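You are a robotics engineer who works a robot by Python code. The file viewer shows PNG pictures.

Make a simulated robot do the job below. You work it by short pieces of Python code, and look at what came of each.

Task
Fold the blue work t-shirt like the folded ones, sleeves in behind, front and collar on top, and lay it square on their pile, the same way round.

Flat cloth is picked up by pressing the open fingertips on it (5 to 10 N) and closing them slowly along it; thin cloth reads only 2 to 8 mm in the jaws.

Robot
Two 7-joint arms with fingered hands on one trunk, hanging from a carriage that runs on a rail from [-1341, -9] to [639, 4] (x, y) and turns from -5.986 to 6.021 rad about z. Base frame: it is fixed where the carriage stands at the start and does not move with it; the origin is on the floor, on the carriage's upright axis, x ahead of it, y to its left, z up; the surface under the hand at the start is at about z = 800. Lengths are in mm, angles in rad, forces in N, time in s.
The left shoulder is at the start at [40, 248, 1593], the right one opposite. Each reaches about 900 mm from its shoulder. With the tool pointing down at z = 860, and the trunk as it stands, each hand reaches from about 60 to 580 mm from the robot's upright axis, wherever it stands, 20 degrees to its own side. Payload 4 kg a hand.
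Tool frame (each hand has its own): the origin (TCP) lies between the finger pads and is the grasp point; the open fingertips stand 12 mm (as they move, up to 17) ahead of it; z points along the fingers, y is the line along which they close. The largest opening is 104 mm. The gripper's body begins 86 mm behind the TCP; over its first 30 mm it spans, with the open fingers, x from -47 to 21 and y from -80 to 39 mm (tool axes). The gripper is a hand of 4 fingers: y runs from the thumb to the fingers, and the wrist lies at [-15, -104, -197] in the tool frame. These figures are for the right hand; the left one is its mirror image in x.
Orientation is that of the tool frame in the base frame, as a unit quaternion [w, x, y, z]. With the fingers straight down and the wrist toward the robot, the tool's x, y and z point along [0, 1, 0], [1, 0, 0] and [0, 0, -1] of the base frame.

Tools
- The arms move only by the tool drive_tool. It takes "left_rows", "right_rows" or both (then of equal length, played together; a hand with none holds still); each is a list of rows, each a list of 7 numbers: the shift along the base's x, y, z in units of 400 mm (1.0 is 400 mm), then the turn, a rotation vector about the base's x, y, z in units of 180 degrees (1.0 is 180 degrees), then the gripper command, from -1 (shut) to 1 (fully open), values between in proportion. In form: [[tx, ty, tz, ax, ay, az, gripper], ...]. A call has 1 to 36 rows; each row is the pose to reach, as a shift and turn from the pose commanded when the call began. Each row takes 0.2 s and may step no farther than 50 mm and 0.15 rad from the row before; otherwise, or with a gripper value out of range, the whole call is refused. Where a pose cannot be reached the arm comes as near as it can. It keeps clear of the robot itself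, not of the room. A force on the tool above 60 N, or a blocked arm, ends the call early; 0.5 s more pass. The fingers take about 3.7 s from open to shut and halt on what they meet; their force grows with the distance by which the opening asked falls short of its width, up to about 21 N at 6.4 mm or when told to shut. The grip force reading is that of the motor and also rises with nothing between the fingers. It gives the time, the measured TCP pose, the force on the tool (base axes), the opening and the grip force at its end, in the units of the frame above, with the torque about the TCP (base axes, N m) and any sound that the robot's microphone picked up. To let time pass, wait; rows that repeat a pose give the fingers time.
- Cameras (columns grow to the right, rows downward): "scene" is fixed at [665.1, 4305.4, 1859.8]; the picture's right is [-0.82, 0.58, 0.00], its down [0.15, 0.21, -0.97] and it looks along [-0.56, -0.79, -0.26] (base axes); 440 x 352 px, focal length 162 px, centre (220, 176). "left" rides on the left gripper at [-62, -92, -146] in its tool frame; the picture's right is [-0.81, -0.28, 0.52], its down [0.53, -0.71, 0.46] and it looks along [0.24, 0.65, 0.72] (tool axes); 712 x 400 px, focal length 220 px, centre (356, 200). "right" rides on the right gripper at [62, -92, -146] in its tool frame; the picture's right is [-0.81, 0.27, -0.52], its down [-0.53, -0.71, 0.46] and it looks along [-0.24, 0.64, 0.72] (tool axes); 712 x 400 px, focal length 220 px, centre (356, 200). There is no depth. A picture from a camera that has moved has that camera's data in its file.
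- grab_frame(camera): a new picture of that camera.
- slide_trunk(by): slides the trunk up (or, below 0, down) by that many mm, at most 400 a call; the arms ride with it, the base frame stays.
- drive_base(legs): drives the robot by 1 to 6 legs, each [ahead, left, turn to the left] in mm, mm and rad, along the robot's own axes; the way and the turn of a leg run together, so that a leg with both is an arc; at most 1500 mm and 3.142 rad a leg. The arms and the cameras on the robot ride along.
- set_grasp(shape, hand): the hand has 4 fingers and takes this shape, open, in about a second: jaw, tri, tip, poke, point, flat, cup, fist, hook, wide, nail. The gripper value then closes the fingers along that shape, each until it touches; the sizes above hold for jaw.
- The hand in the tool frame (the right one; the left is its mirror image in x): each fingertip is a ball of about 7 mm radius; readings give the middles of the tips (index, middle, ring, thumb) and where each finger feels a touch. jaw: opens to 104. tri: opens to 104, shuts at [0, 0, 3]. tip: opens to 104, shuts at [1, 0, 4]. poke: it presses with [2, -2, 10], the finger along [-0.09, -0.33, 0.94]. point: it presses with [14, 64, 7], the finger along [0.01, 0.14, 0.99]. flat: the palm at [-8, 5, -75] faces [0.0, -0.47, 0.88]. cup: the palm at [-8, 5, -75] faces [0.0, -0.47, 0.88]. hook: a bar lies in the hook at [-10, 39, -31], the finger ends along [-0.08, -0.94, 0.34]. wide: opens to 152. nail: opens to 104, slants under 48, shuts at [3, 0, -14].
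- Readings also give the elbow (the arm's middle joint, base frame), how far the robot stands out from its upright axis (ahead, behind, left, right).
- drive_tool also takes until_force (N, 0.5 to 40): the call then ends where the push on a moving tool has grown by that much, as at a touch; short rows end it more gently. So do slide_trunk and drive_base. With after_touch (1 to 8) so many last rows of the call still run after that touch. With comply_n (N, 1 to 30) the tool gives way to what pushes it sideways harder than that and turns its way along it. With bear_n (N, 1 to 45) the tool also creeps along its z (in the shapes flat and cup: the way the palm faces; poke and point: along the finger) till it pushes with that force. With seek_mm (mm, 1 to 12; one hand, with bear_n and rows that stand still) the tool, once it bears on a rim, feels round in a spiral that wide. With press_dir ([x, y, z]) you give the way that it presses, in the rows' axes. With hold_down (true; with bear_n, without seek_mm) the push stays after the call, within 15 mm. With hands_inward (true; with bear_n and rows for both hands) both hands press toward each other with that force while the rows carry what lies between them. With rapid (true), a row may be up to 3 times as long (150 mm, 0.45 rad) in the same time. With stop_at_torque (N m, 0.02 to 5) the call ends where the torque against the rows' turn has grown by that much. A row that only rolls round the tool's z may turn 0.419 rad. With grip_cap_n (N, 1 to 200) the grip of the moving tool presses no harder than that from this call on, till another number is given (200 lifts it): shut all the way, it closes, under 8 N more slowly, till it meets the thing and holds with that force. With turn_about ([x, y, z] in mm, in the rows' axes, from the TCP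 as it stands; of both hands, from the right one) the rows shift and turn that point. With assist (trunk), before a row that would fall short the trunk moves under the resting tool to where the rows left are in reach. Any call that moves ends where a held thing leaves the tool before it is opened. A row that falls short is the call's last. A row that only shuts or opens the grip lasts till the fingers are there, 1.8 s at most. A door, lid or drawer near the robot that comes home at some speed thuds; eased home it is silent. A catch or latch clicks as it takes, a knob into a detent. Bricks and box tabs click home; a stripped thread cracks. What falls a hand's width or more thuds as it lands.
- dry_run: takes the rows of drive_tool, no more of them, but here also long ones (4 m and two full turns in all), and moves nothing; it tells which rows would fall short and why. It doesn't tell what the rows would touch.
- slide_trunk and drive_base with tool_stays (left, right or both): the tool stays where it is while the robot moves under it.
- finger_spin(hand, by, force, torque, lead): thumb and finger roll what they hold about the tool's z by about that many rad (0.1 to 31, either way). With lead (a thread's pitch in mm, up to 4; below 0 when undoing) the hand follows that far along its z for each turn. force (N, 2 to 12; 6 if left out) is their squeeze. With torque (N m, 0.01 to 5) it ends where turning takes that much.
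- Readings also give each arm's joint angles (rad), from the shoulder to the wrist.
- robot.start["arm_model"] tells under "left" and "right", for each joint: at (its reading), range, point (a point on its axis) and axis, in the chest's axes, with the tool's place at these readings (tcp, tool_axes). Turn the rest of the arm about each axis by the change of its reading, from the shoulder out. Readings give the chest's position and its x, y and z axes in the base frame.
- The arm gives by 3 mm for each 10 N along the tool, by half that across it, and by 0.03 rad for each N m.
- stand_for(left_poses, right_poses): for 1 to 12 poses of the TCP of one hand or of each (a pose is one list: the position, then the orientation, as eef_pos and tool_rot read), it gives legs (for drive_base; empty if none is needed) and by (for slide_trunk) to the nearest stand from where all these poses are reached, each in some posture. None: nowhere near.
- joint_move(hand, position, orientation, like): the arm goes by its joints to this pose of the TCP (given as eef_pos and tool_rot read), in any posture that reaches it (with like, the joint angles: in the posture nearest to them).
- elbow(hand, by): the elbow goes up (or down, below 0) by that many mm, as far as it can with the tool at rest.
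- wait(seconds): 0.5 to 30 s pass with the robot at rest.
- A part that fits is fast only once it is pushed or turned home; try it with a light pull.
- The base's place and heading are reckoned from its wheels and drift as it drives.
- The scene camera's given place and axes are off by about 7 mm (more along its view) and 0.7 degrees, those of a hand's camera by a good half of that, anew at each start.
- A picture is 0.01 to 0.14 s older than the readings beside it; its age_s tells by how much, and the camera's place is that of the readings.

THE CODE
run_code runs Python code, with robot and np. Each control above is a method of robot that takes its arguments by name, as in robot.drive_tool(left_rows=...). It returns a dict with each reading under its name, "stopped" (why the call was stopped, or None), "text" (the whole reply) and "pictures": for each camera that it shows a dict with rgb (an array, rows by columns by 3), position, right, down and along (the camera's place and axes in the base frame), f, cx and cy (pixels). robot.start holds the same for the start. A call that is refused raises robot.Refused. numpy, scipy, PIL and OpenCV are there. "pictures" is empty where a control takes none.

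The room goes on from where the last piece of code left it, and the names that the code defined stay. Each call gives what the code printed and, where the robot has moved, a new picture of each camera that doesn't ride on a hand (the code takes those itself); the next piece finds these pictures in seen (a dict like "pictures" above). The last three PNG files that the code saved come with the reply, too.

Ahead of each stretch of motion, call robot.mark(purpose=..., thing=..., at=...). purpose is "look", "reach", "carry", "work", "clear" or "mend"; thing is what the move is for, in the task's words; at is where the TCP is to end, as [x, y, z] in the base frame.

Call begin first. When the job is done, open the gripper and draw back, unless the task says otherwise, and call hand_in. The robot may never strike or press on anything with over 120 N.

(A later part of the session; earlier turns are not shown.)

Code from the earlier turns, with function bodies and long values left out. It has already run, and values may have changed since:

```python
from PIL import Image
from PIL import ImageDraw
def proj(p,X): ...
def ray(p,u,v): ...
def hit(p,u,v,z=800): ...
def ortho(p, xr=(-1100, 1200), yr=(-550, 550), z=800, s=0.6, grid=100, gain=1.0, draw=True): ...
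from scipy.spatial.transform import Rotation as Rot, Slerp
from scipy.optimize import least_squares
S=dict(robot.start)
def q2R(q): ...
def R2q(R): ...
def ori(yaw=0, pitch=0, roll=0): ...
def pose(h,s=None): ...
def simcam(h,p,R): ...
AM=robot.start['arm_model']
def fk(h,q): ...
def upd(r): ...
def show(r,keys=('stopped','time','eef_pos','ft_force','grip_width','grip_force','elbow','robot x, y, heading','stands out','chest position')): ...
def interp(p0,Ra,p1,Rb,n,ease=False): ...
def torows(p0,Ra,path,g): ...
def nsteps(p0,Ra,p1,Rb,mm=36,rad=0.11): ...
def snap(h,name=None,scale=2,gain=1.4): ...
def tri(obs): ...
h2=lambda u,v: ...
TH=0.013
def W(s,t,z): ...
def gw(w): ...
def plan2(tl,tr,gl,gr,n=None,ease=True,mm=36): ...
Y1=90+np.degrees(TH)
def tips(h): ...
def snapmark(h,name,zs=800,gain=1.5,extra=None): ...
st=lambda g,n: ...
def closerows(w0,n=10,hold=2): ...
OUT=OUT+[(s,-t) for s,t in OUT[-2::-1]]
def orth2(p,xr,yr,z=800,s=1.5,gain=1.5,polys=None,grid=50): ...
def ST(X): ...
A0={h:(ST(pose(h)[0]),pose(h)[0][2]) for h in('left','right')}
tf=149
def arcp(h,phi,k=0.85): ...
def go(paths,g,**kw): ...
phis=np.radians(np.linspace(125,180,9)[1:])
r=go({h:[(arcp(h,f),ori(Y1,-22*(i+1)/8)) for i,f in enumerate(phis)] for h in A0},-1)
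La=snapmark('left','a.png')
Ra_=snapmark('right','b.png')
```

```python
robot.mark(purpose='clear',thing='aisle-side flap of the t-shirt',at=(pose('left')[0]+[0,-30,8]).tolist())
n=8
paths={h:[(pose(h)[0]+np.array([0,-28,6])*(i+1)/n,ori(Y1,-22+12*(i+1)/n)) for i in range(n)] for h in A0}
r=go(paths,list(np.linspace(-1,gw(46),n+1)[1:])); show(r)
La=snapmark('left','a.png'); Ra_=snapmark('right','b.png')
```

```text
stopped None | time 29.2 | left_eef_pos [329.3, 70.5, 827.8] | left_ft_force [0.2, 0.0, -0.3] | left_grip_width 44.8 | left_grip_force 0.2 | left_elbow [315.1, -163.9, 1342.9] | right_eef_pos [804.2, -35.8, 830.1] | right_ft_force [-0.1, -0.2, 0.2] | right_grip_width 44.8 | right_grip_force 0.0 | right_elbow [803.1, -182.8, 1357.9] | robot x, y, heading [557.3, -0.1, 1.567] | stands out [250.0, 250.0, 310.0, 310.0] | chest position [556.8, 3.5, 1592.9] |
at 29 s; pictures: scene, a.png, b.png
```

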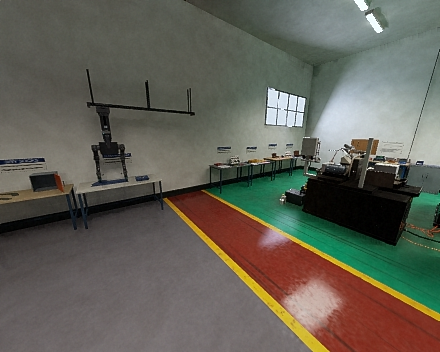

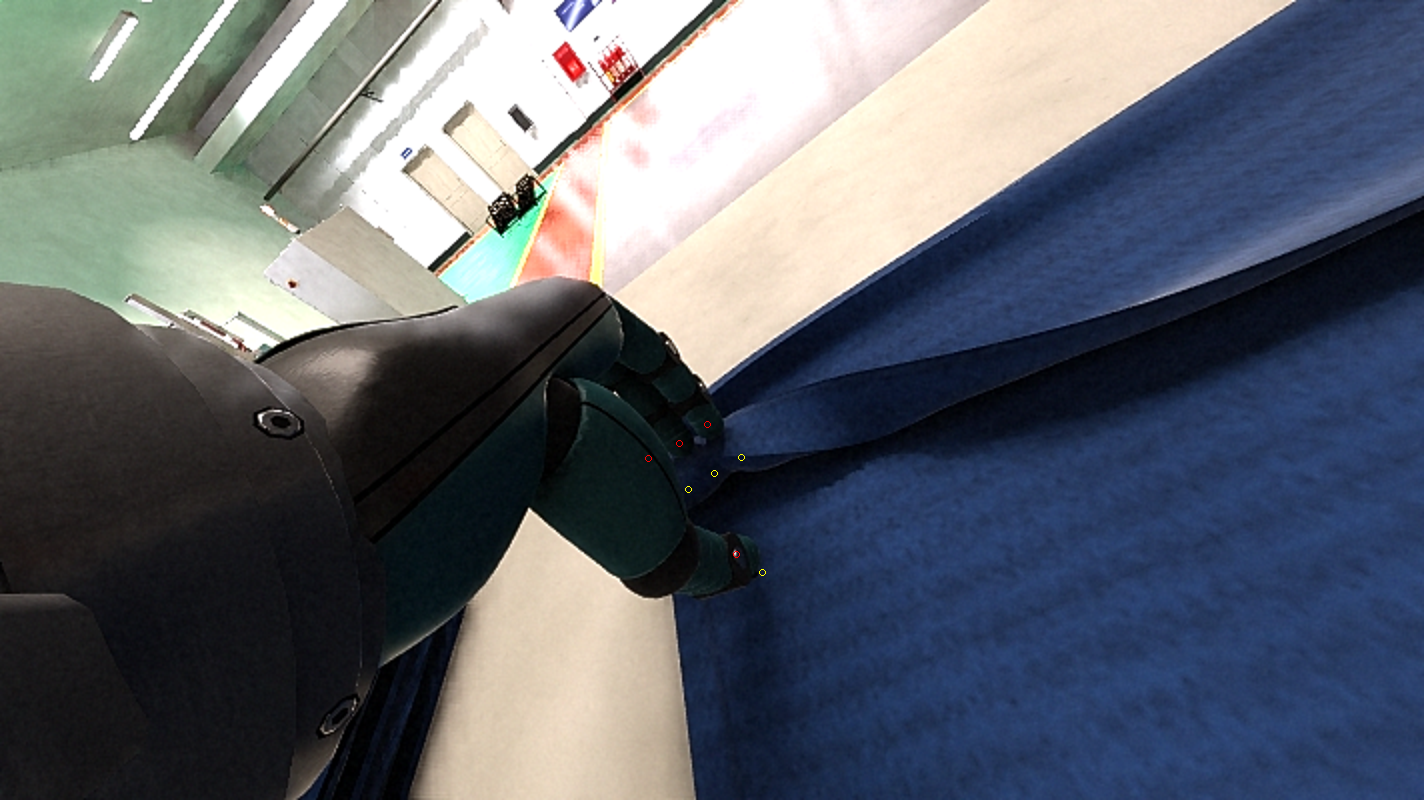

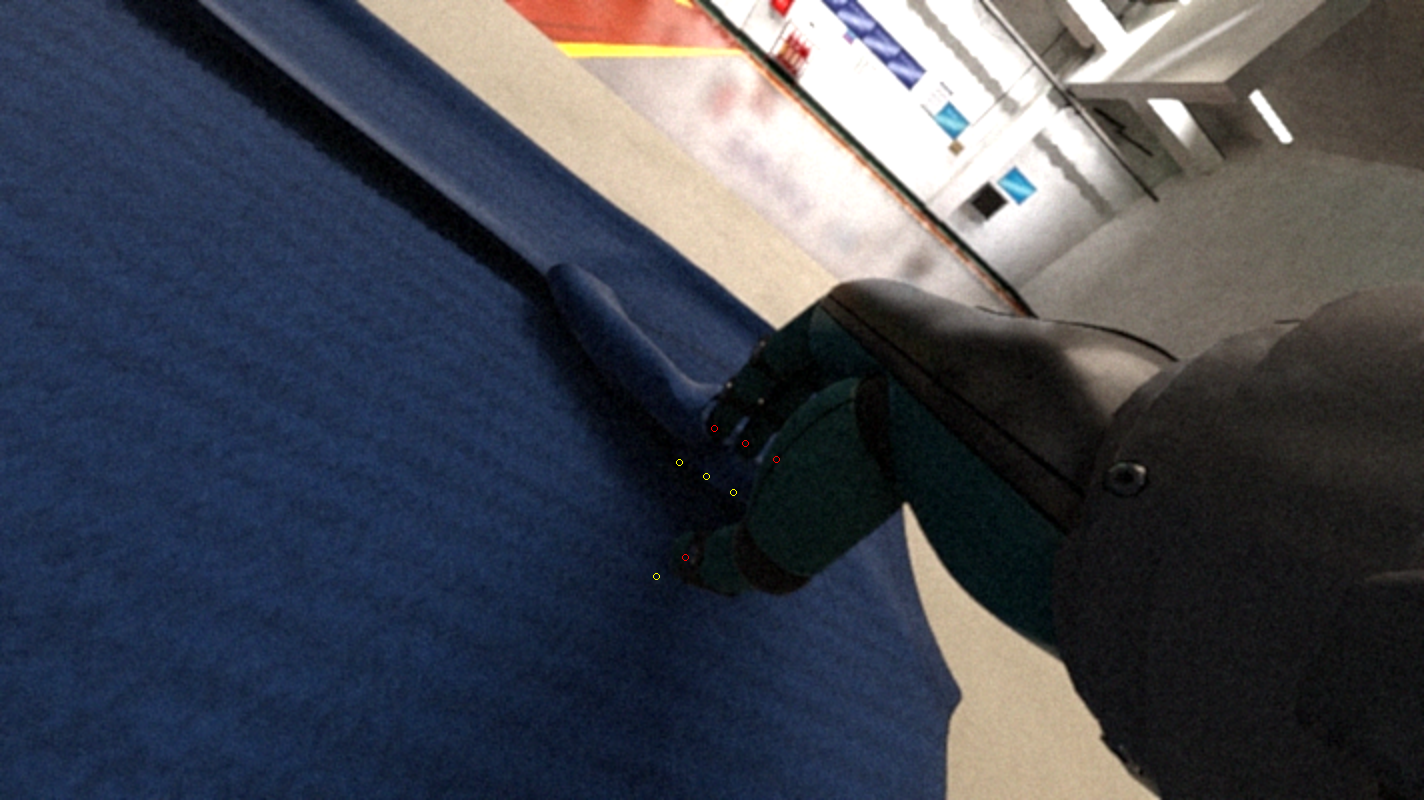

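```python
paths={}
for h,zb in(('left',821),('right',823)):
    p=pose(h)[0]
    paths[h]=[([p[0],p[1]-dy,z],ori(Y1,pt)) for dy,z,pt in[(6,zb+4,-5),(14,zb+1,0),(26,zb,4),(40,zb,6),(54,zb,6),(66,zb+2,6),(76,zb+12,6),(80,zb+30,6)]]
r=go(paths,gw(46)); show(r)
La=snapmark('left','a.png'); Ra_=snapmark('right','b.png')
Image.fromarray(np.vstack([np.array(orth2(La,(200,1050),(-150,250))),np.array(orth2(Ra_,(200,1050),(-150,250)))])).save('c.png')
```

```text
stopped None | time 31.2 | left_eef_pos [329.4, -9.5, 850.8] | left_ft_force [-0.4, 0.1, 0.5] | left_grip_width 45.1 | left_grip_force 0.1 | left_elbow [316.9, -211.1, 1391.1] | right_eef_pos [804.6, -115.1, 852.9] | right_ft_force [0.0, -0.1, -0.1] | right_grip_width 44.8 | right_grip_force 0.1 | right_elbow [805.0, -229.1, 1412.0] | robot x, y, heading [557.3, -0.1, 1.567] | stands out [250.0, 300.0, 310.0, 310.0] | chest position [556.8, 3.6, 1592.8] |
at 31 s; pictures: scene, a.png, b.png, c.png
```

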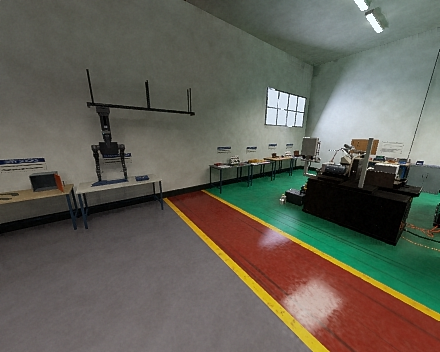

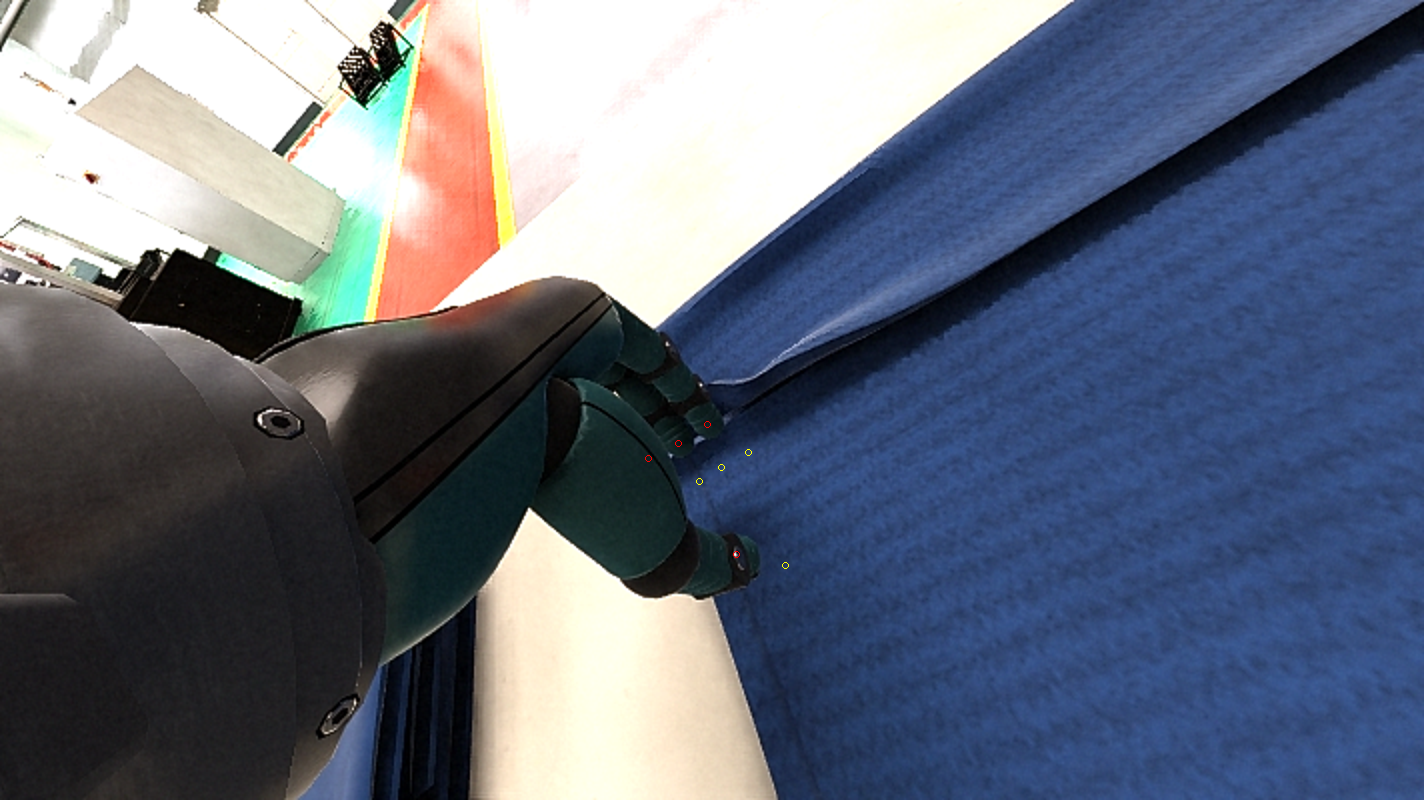

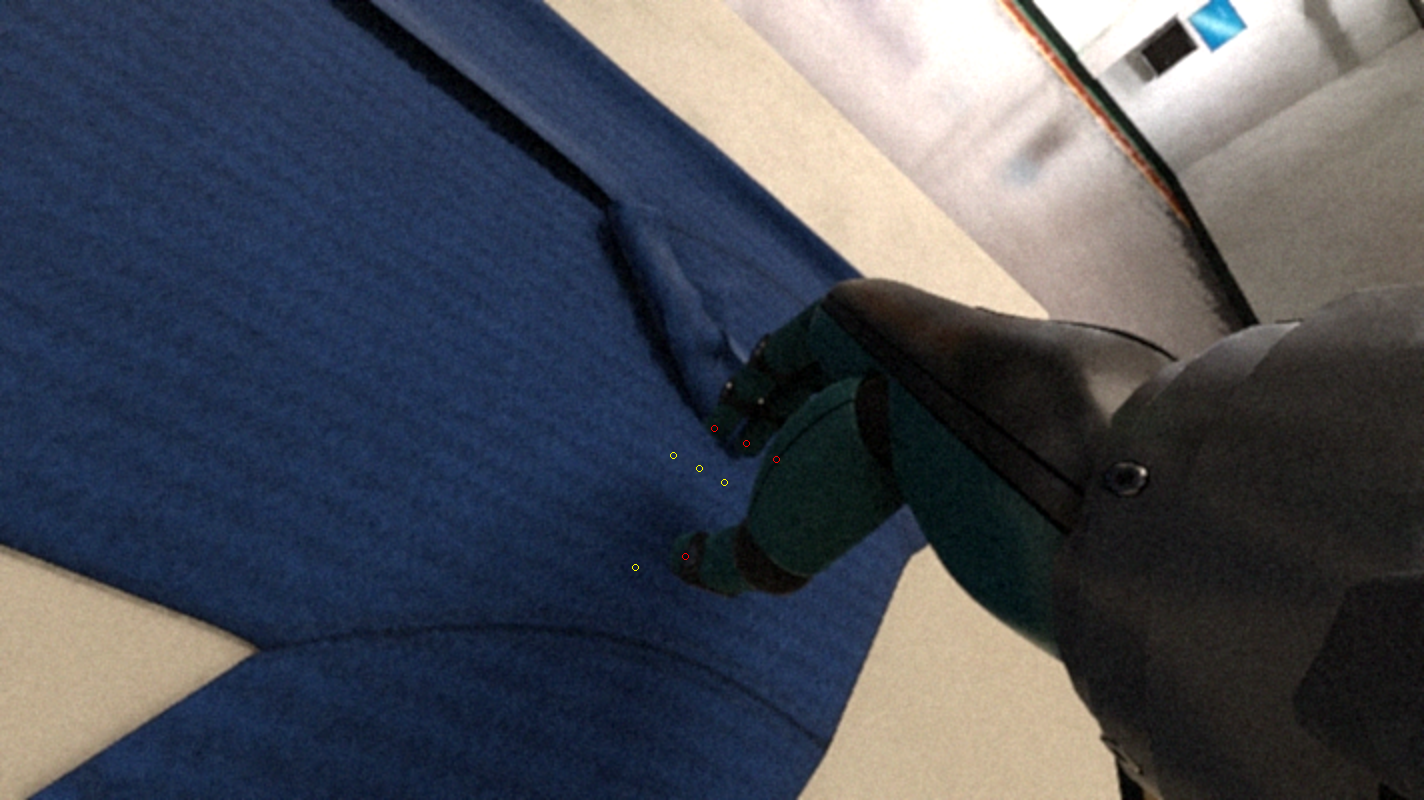

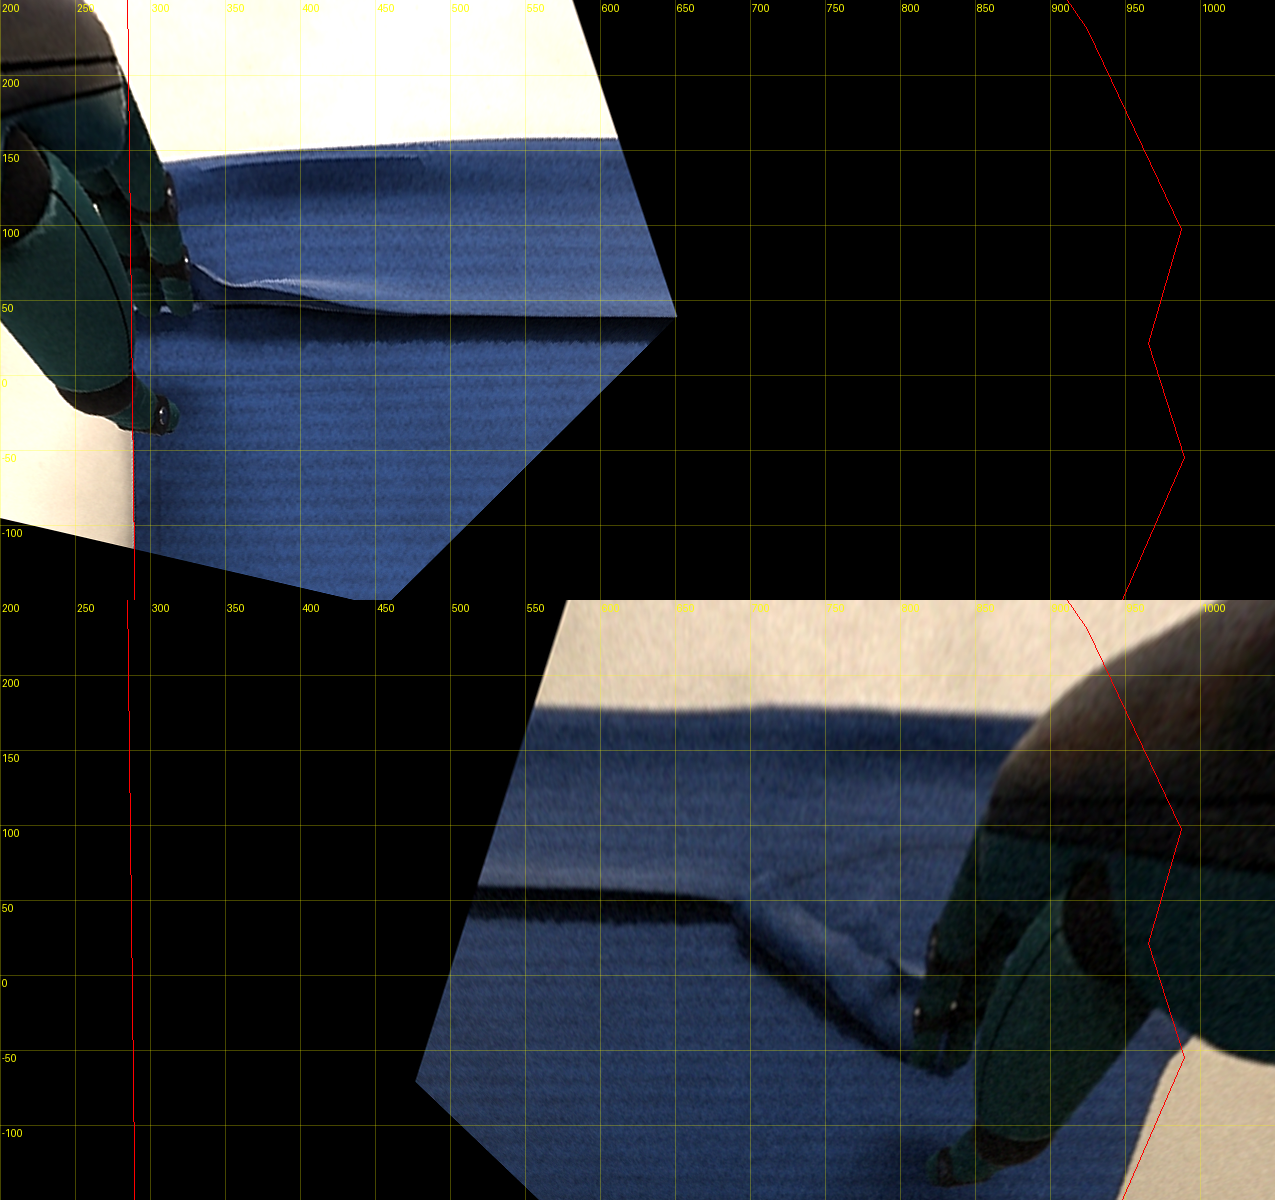

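```python
robot.mark(purpose='clear',thing='aisle-side flap of the t-shirt',at=[412,215,990])
def bez(p0,p1,p2,Ra,Rb,n):
    sl=Slerp([0,1],Rot.concatenate([Ra,Rb])); out=[]
    for i in range(1,n+1):
        t=i/n; t=0.6*t+0.4*(3*t*t-2*t**3)
        out.append(((1-t)**2*np.array(p0)+2*t*(1-t)*np.array(p1)+t*t*np.array(p2),sl(t)))
    return out
paths={}
for h,x in(('left',412),('right',702)):
    p,R=pose(h); paths[h]=bez(p,p+[0,90,110],[x,215,990],R,ori(90,28),12)
print(go(paths,gw(46),dry=True)['text'])
r=go(paths,gw(46)); show(r)
La=snap('left','a.png'); Ra_=snap('right','b.png')
Image.fromarray(np.vstack([np.array(orth2(La,(200,1050),(-150,250))),np.array(orth2(Ra_,(200,1050),(-150,250)))])).save('c.png')
```

```text
right hand would fall short: row 9, 10, 11, 12 (row 9: joint 5 at its end (1 is at the shoulder); short by 31.0 mm and 0.035 rad; another posture of the arm reaches the last pose; with assist the robot looks for a place from which the rows are in reach)
left fingertips at the last pose, as now bent (base frame): [[418.0, 240.0, 972.0], [401.0, 241.0, 972.0], [385.0, 242.0, 976.0], [411.0, 186.0, 1002.0]]
right fingertips at the last pose, as now bent (base frame): [[695.0, 239.0, 972.0], [712.0, 239.0, 972.0], [728.0, 242.0, 975.0], [701.0, 186.0, 1002.0]]
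stopped None | time 35.6 | left_eef_pos [380.5, 159.2, 973.8] | left_ft_force [-1.3, 0.2, 1.2] | left_grip_width 45.1 | left_grip_force 0.1 | left_elbow [243.0, -155.2, 1344.0] | right_eef_pos [751.8, 90.6, 967.4] | right_ft_force [0.3, -0.5, 0.1] | right_grip_width 44.8 | right_grip_force 0.1 | right_elbow [1007.9, -102.9, 1382.9] | robot x, y, heading [557.3, -0.1, 1.567] | stands out [250.0, 240.0, 380.0, 530.0] | chest position [556.7, 3.3, 1593.1] |
at 36 s; pictures: scene, a.png, b.png, c.png
```

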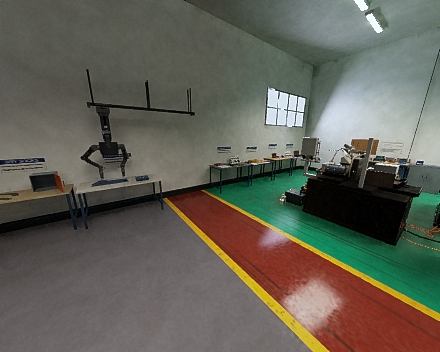

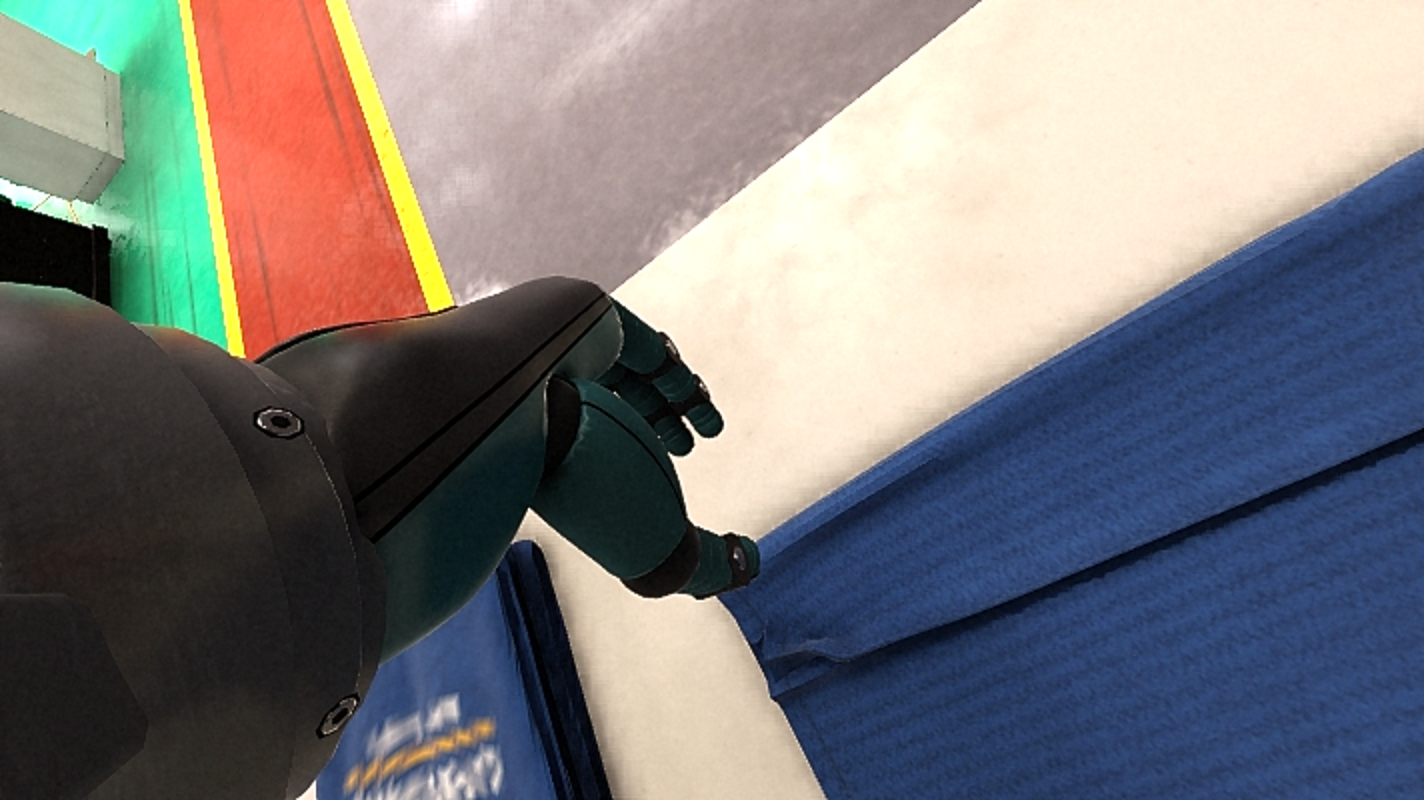

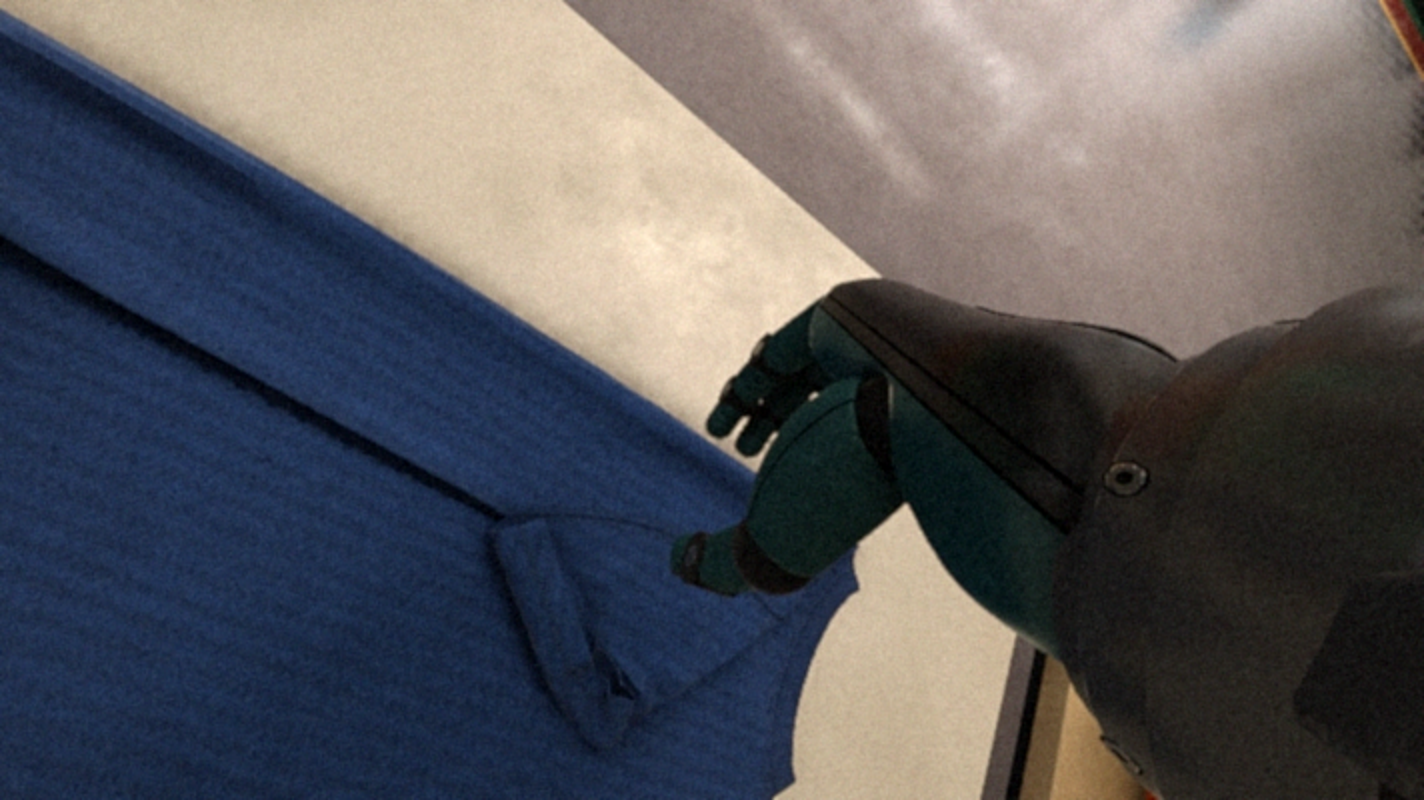

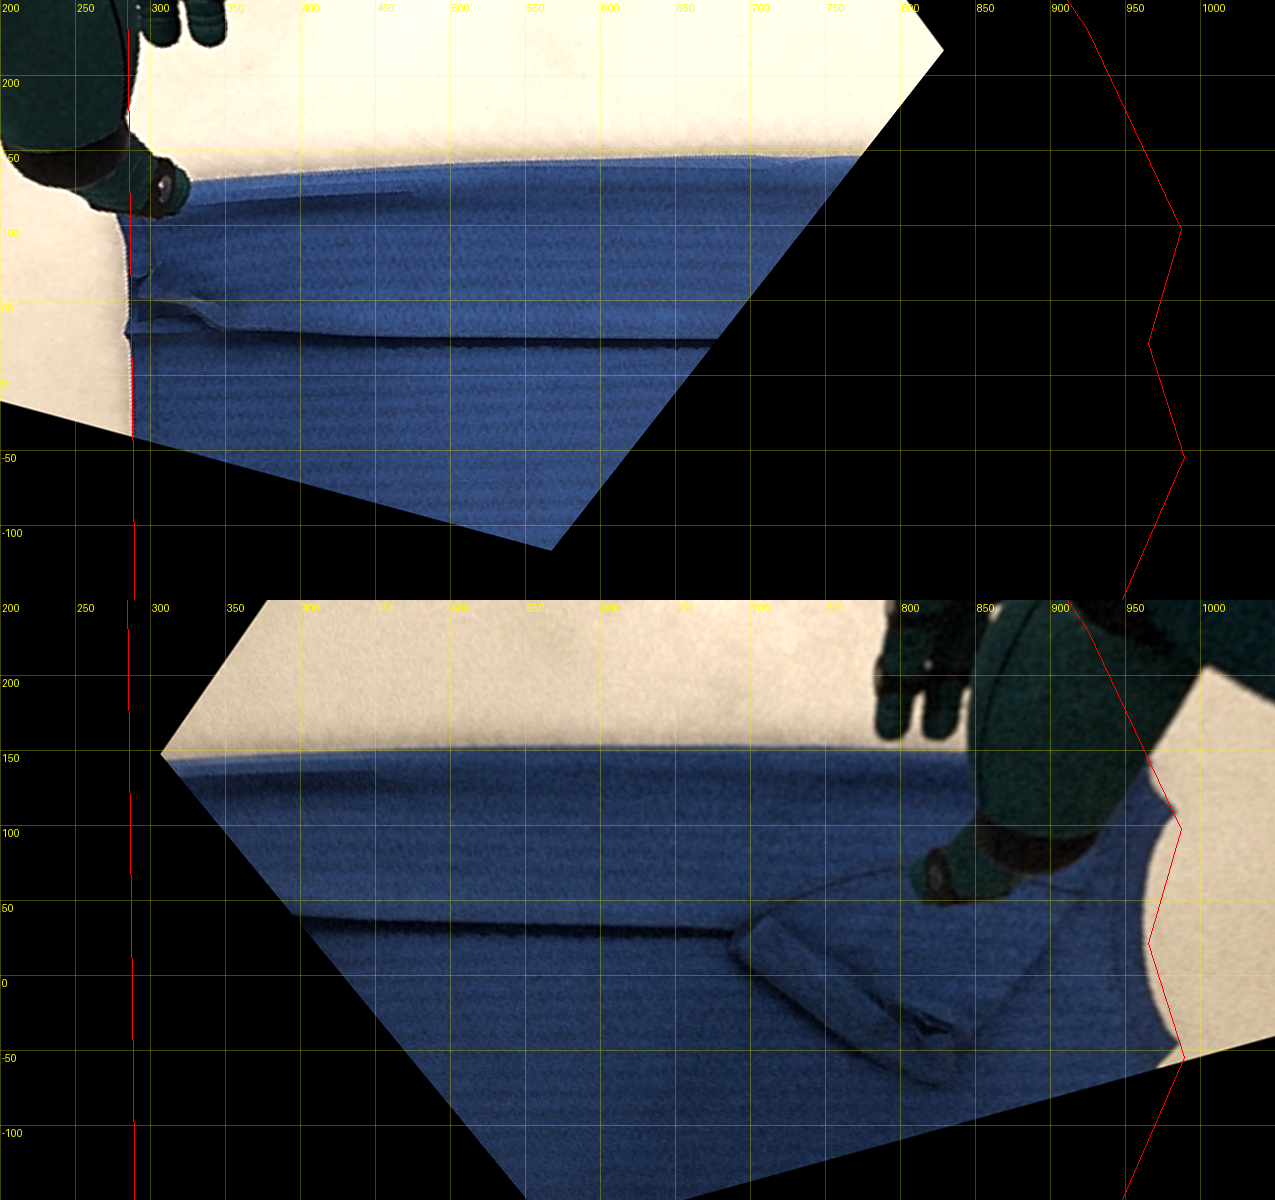

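```python
print(r['text'])
def chest():
    return np.array(S['chest position']),Rot.from_matrix(np.array(S['chest axes']).T)
def ik(h,p,R,q0,ch=None,wq=0.5,elb=None,welb=0.3):
    c,Rc=ch or chest()
    pl=Rc.inv().apply(np.array(p)-c); Rl=Rc.inv()*R
    lo,hi=np.array(AM[h]['range']).T
    def f(q):
        pp,RR,pts=fk(h,q)
        e=[pp-pl,(RR*Rl.inv()).as_rotvec()*300,wq*(q-q0)]
        if elb is not None: e.append(welb*0.02*(pts[3]-elb))
        return np.concatenate(e)
    s=least_squares(f,np.clip(q0,lo+.02,hi-.02),bounds=(lo+.01,hi-.01))
    pp,RR,pts=fk(h,s.x)
    return s.x,np.linalg.norm(s.fun[:6]),pts
np.set_printoptions(precision=2,suppress=True,linewidth=150)
for h in('left','right'):
    print(h,fk(h,S[h+'_joint angles'])[2].round())
```

```text
time: 35.6
left_eef_pos: [380.5, 159.2, 973.8]
left_tool_rot: [0.0, -0.003, 0.98, -0.201]
left_ft_force: [-1.3, 0.2, 1.2]
left_torque: [-0.02, -0.19, -0.04]
left_grip_width: 45.1
left_grip_force: 0.1
left_shape: jaw
left_fingertips: [[-5.7, 30.1, 3.0], [11.7, 30.8, 4.0], [27.1, 30.2, 0.5], [0.5, -30.5, 2.7]]
left_joint angles: [-0.77, 0.227, -0.293, 2.021, -0.157, -1.005, 0.442]
left_elbow: [243.0, -155.2, 1344.0]
right_eef_pos: [751.8, 90.6, 967.4]
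right_tool_rot: [0.0, -0.001, 0.982, -0.188]
right_ft_force: [0.3, -0.5, 0.1]
right_torque: [0.07, 0.02, 0.0]
right_grip_width: 44.8
right_grip_force: 0.1
right_shape: jaw
right_fingertips: [[6.3, 29.2, 4.1], [-10.3, 30.5, 2.5], [-27.2, 30.9, 0.6], [0.6, -31.0, 3.0]]
right_joint angles: [-0.695, 0.737, -0.684, 2.042, 2.864, 0.937, -2.042]
right_elbow: [1007.9, -102.9, 1382.9]
right hand out of reach, approached as far as the arm can: row 9 (row 9: joint 5 at its end (1 is at the shoulder); short by 31.0 mm and 0.035 rad)
left joints allow a turn about the tool's z of: [4.189, -0.524]
right joints allow a turn about the tool's z of: [1.745, 0.0]
trunk travel left (down, up): [-715.0, 48.0]
robot x, y, heading: [557.3, -0.1, 1.567]
stands out: [250.0, 240.0, 380.0, 530.0]
chest position: [556.7, 3.3, 1593.1]
chest axes: [[0.0052, 1.0, -0.0003], [-1.0, 0.0052, 0.0001], [0.0001, 0.0003, 1.0]]
left [[  40.  176.    0.]
 [  40.  248.    0.]
 [ -26.  270.  -68.]
 [-160.  313. -249.]
 [ -72.  276. -316.]
 [ 137.  192. -396.]
 [ 150.  192. -450.]]
right [[  40. -176.    0.]
 [  40. -248.    0.]
 [  -6. -314.  -55.]
 [-104. -452. -210.]
 [ -56. -383. -290.]
 [  65. -210. -404.]
 [  79. -210. -457.]]
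at 36 s; pictures: none, as the robot has not moved
```

```python
c,Rc=chest()
pt=c*[1,1,0]+Rc.apply([225,-170,0])+[0,0,985]; Rt=ori(90,20)
q,e,pts=ik('right',pt,Rt,np.array([-0.6,0.0,-0.1,1.9,0,-0.9,0.2]),elb=np.array([-140,-225,-280]))
print(pt,q,e,pts.round(),np.hypot(*pts[3,:2]))
q0=np.array(S['right_joint angles'])
for t in np.linspace(0,1,9):
    pp,RR,ps=fk('right',q0+(q-q0)*t); print((c+Rc.apply(pp)).round(),(c+Rc.apply(ps[3])).round(),(c+Rc.apply(pp+RR.apply([62,-92,-146]))).round())
qt=q
```

```text
[727.87 227.41 984.92] [-0.67 -0.05 -0.15  1.99 -0.17 -1.03  0.13] 0.000309239104004848 [[  40. -176.    0.]
 [  40. -248.   -0.]
 [ -20. -244.  -76.]
 [-137. -228. -273.]
 [ -36. -212. -330.]
 [ 195. -185. -387.]
 [ 211. -185. -440.]] 265.9690676268375
[752.  91. 967.] [1008. -103. 1383.] [ 690.   59. 1137.]
[713. 197. 999.] [ 984. -113. 1368.] [ 671.  105. 1153.]
[ 672.  266. 1051.] [ 958. -121. 1355.] [ 657.  132. 1175.]
[ 633.  297. 1092.] [ 930. -127. 1344.] [ 648.  143. 1190.]
[ 603.  301. 1105.] [ 902. -132. 1335.] [ 643.  147. 1196.]
[ 592.  292. 1087.] [ 873. -135. 1328.] [ 644.  151. 1193.]
[ 611.  277. 1048.] [ 844. -136. 1323.] [ 648.  160. 1184.]
[ 659.  257. 1008.] [ 814. -136. 1320.] [ 654.  174. 1172.]
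[728. 227. 985.] [ 784. -135. 1320.] [ 666.  191. 1154.]
at 36 s; pictures: none, as the robot has not moved
```

```python
robot.mark(purpose='mend',thing='right arm posture before turning to the wall side of the t-shirt',at=pt.tolist())
r=upd(robot.joint_move(hand='right',position=pt.tolist(),orientation=R2q(Rt),like=qt.tolist())); print(r['text'])
```

```text
time: 40.2
left_eef_pos: [380.7, 159.6, 974.0]
left_tool_rot: [0.001, -0.003, 0.98, -0.2]
left_ft_force: [-1.1, 0.0, 1.3]
left_torque: [0.01, -0.15, -0.03]
left_grip_width: 45.1
left_grip_force: 0.1
left_shape: jaw
left_fingertips: [[-5.7, 30.1, 3.0], [11.7, 30.8, 4.0], [27.1, 30.2, 0.5], [0.5, -30.5, 2.7]]
left_joint angles: [-0.77, 0.227, -0.291, 2.019, -0.157, -1.002, 0.442]
left_elbow: [243.0, -155.0, 1344.9]
right_eef_pos: [728.1, 227.3, 985.0]
right_tool_rot: [0.001, 0.0, 0.985, -0.174]
right_ft_force: [0.1, 0.0, -0.1]
right_torque: [0.01, 0.0, 0.01]
right_grip_width: 44.8
right_grip_force: 0.1
right_shape: jaw
right_fingertips: [[6.3, 29.2, 4.1], [-10.3, 30.5, 2.5], [-27.2, 30.9, 0.6], [0.6, -31.0, 3.0]]
right_joint angles: [-0.613, 0.202, -0.3, 1.984, -0.133, -1.068, 0.4]
right_elbow: [861.0, -117.9, 1315.0]
trunk travel left (down, up): [-715.0, 48.0]
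robot x, y, heading: [557.3, -0.1, 1.567]
stands out: [300.0, 240.0, 380.0, 370.0]
chest position: [556.8, 3.5, 1593.6]
chest axes: [[0.0052, 1.0, 0.0], [-1.0, 0.0052, 0.0], [0.0, 0.0, 1.0]]
at 40 s; pictures: scene
```

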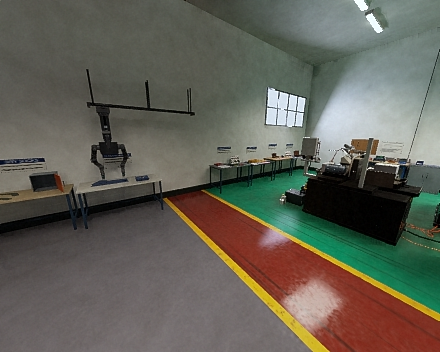

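```python
def safe(paths,g,**kw):
    d=go(paths,g,dry=True)
    if not d['text'].startswith('every row is in reach') and 'fall short' in d['text']:
        print('NOT RUN:',d['text']); return None
    r=go(paths,g,**kw); show(r,('stopped','time','eef_pos','ft_force','grip_width','grip_force','elbow','stands out','chest position','joint angles'))
    if 'out of reach' in r['text']: print(r['text'])
    return r
def RB(a,l,z):
    c,Rc=chest(); return c*[1,1,0]+Rc.apply([a,l,0])+[0,0,z]
robot.mark(purpose='reach',thing='wall-side hem and sleeve of the blue t-shirt',at=[332,-195,812])
p,R=pose('right')
r=safe({'right':interp(p,R,RB(195,-200,870),ori(90,6),6,True)},gw(38))
c,Rc=chest(); e=Rc.inv().apply(np.array(S['right_elbow'])-c); print(e,np.hypot(*e[:2]))
```

```text
stopped None | time 42.0 | left_eef_pos [380.9, 160.1, 974.0] | left_ft_force [-1.1, 0.1, 1.3] | left_grip_width 45.1 | left_grip_force 0.2 | left_joint angles [-0.77, 0.227, -0.291, 2.019, -0.157, -1.004, 0.442] | left_elbow [243.1, -155.0, 1343.9] | right_eef_pos [757.4, 197.8, 869.6] | right_ft_force [0.8, 0.0, 0.4] | right_grip_width 38.4 | right_grip_force 0.0 | right_joint angles [-0.644, 0.199, -0.279, 1.567, -0.468, -0.415, 0.719] | right_elbow [859.9, -127.0, 1319.8] | stands out [260.0, 240.0, 380.0, 370.0] | chest position [557.1, 3.6, 1593.1] | 
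[-129.02 -303.46 -273.32] 329.74948991240024
at 42 s; pictures: scene
```

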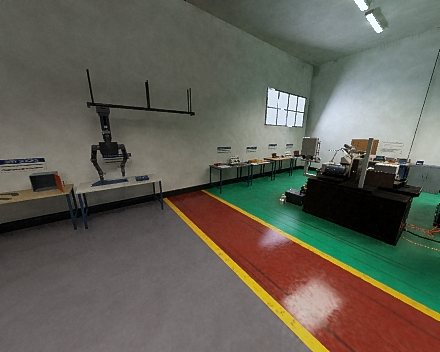

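```python
r=upd(robot.elbow(hand='right',by=-30)); print(r['text'])
c,Rc=chest(); e=Rc.inv().apply(np.array(S['right_elbow'])-c); print(e,np.hypot(*e[:2]))
```

```text
time: 42.4
left_eef_pos: [380.7, 159.9, 974.1]
left_tool_rot: [0.001, -0.003, 0.98, -0.2]
left_ft_force: [-1.0, -0.3, 1.4]
left_torque: [0.06, -0.14, -0.02]
left_grip_width: 45.1
left_grip_force: 0.1
left_shape: jaw
left_fingertips: [[-5.7, 30.1, 3.0], [11.7, 30.8, 4.0], [27.1, 30.2, 0.5], [0.5, -30.5, 2.7]]
left_joint angles: [-0.77, 0.227, -0.291, 2.019, -0.155, -1.004, 0.442]
left_elbow: [243.1, -155.0, 1343.9]
right_eef_pos: [757.4, 197.4, 869.5]
right_tool_rot: [-0.001, 0.001, 0.999, -0.051]
right_ft_force: [0.0, 0.0, 0.0]
right_torque: [0.01, -0.02, 0.0]
right_grip_width: 38.4
right_grip_force: 0.1
right_shape: jaw
right_fingertips: [[6.5, 25.9, 3.9], [-11.2, 25.9, 4.1], [-26.2, 27.4, 0.0], [0.2, -26.0, 2.6]]
right_joint angles: [-0.646, 0.199, -0.279, 1.567, -0.468, -0.415, 0.717]
right_elbow: [859.9, -127.0, 1319.8]
right hand out of reach, approached as far as the arm can: row 1
trunk travel left (down, up): [-715.0, 48.0]
robot x, y, heading: [557.3, -0.1, 1.567]
stands out: [260.0, 240.0, 380.0, 370.0]
chest position: [557.0, 3.6, 1593.1]
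chest axes: [[0.0052, 1.0, 0.0], [-1.0, 0.0052, 0.0], [0.0, 0.0, 1.0]]
[-129.02 -303.58 -273.3 ] 329.8556805634852
at 42 s; pictures: scene
```

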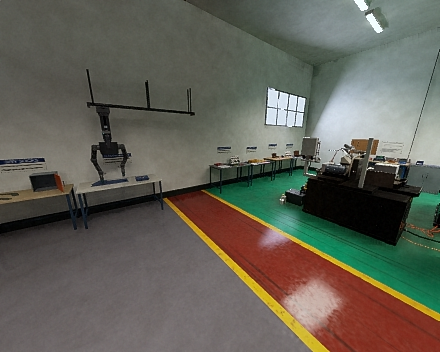

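```python
r=upd(robot.slide_trunk(by=46,tool_stays='right')); show(r,('stopped','eef_pos','elbow','stands out','chest position','joint angles'))
c,Rc=chest(); e=Rc.inv().apply(np.array(S['right_elbow'])-c); print(e,np.hypot(*e[:2]))
```

```text
stopped None | left_eef_pos [380.9, 160.4, 1019.4] | left_joint angles [-0.766, 0.229, -0.295, 2.016, -0.157, -1.002, 0.445] | left_elbow [243.1, -154.2, 1390.0] | right_eef_pos [757.7, 197.6, 869.8] | right_joint angles [-0.552, 0.12, -0.237, 1.339, -0.569, -0.286, 0.764] | right_elbow [836.0, -102.2, 1349.0] | stands out [260.0, 240.0, 380.0, 340.0] | chest position [556.7, 3.5, 1639.6] | 
[-104.25 -279.85 -290.6 ] 298.63184692862205
at 44 s; pictures: scene
```

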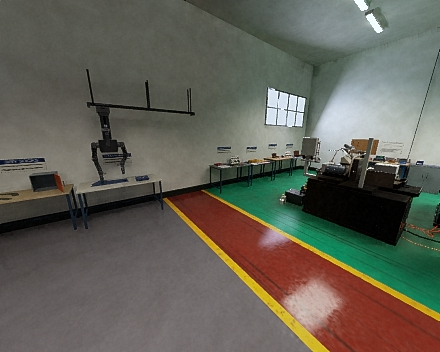

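```python
r=upd(robot.drive_base(legs=[[0,0,-3.125]])); print(r['text'])
La=snap('left','a.png'); Ra_=snap('right','b.png')
Image.fromarray(np.vstack([np.array(orth2(La,(200,1050),(-420,200),s=1.3)),np.array(orth2(Ra_,(200,1050),(-420,-20),s=1.3))])).save('c.png')
```

```text
time: 51.4
left_eef_pos: [734.5, -150.9, 1019.8]
left_tool_rot: [-0.2, 0.98, 0.009, -0.003]
left_ft_force: [1.3, 0.0, 1.1]
left_torque: [-0.01, 0.19, -0.04]
left_grip_width: 45.1
left_grip_force: 0.1
left_shape: jaw
left_fingertips: [[-5.7, 30.1, 3.0], [11.7, 30.8, 4.0], [27.1, 30.2, 0.5], [0.5, -30.5, 2.7]]
left_joint angles: [-0.766, 0.229, -0.295, 2.018, -0.157, -1.002, 0.445]
left_elbow: [869.1, 164.9, 1389.9]
right_eef_pos: [357.9, -192.8, 869.8]
right_tool_rot: [-0.05, 0.999, 0.005, 0.001]
right_ft_force: [-0.1, 0.2, 0.0]
right_torque: [-0.03, -0.01, 0.0]
right_grip_width: 38.4
right_grip_force: 0.0
right_shape: jaw
right_fingertips: [[6.5, 25.9, 3.9], [-11.2, 25.9, 4.1], [-26.2, 27.4, 0.0], [0.2, -26.0, 2.6]]
right_joint angles: [-0.552, 0.122, -0.237, 1.339, -0.569, -0.286, 0.763]
right_elbow: [276.1, 105.0, 1349.0]
trunk travel left (down, up): [-762.0, 1.0]
robot x, y, heading: [559.8, 4.4, -1.566]
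stands out: [260.0, 240.0, 380.0, 340.0]
chest position: [556.7, 3.5, 1639.6]
chest axes: [[0.0074, -1.0, 0.0], [1.0, 0.0074, 0.0], [0.0, 0.0, 1.0]]
at 51 s; pictures: scene, a.png, b.png, c.png
```

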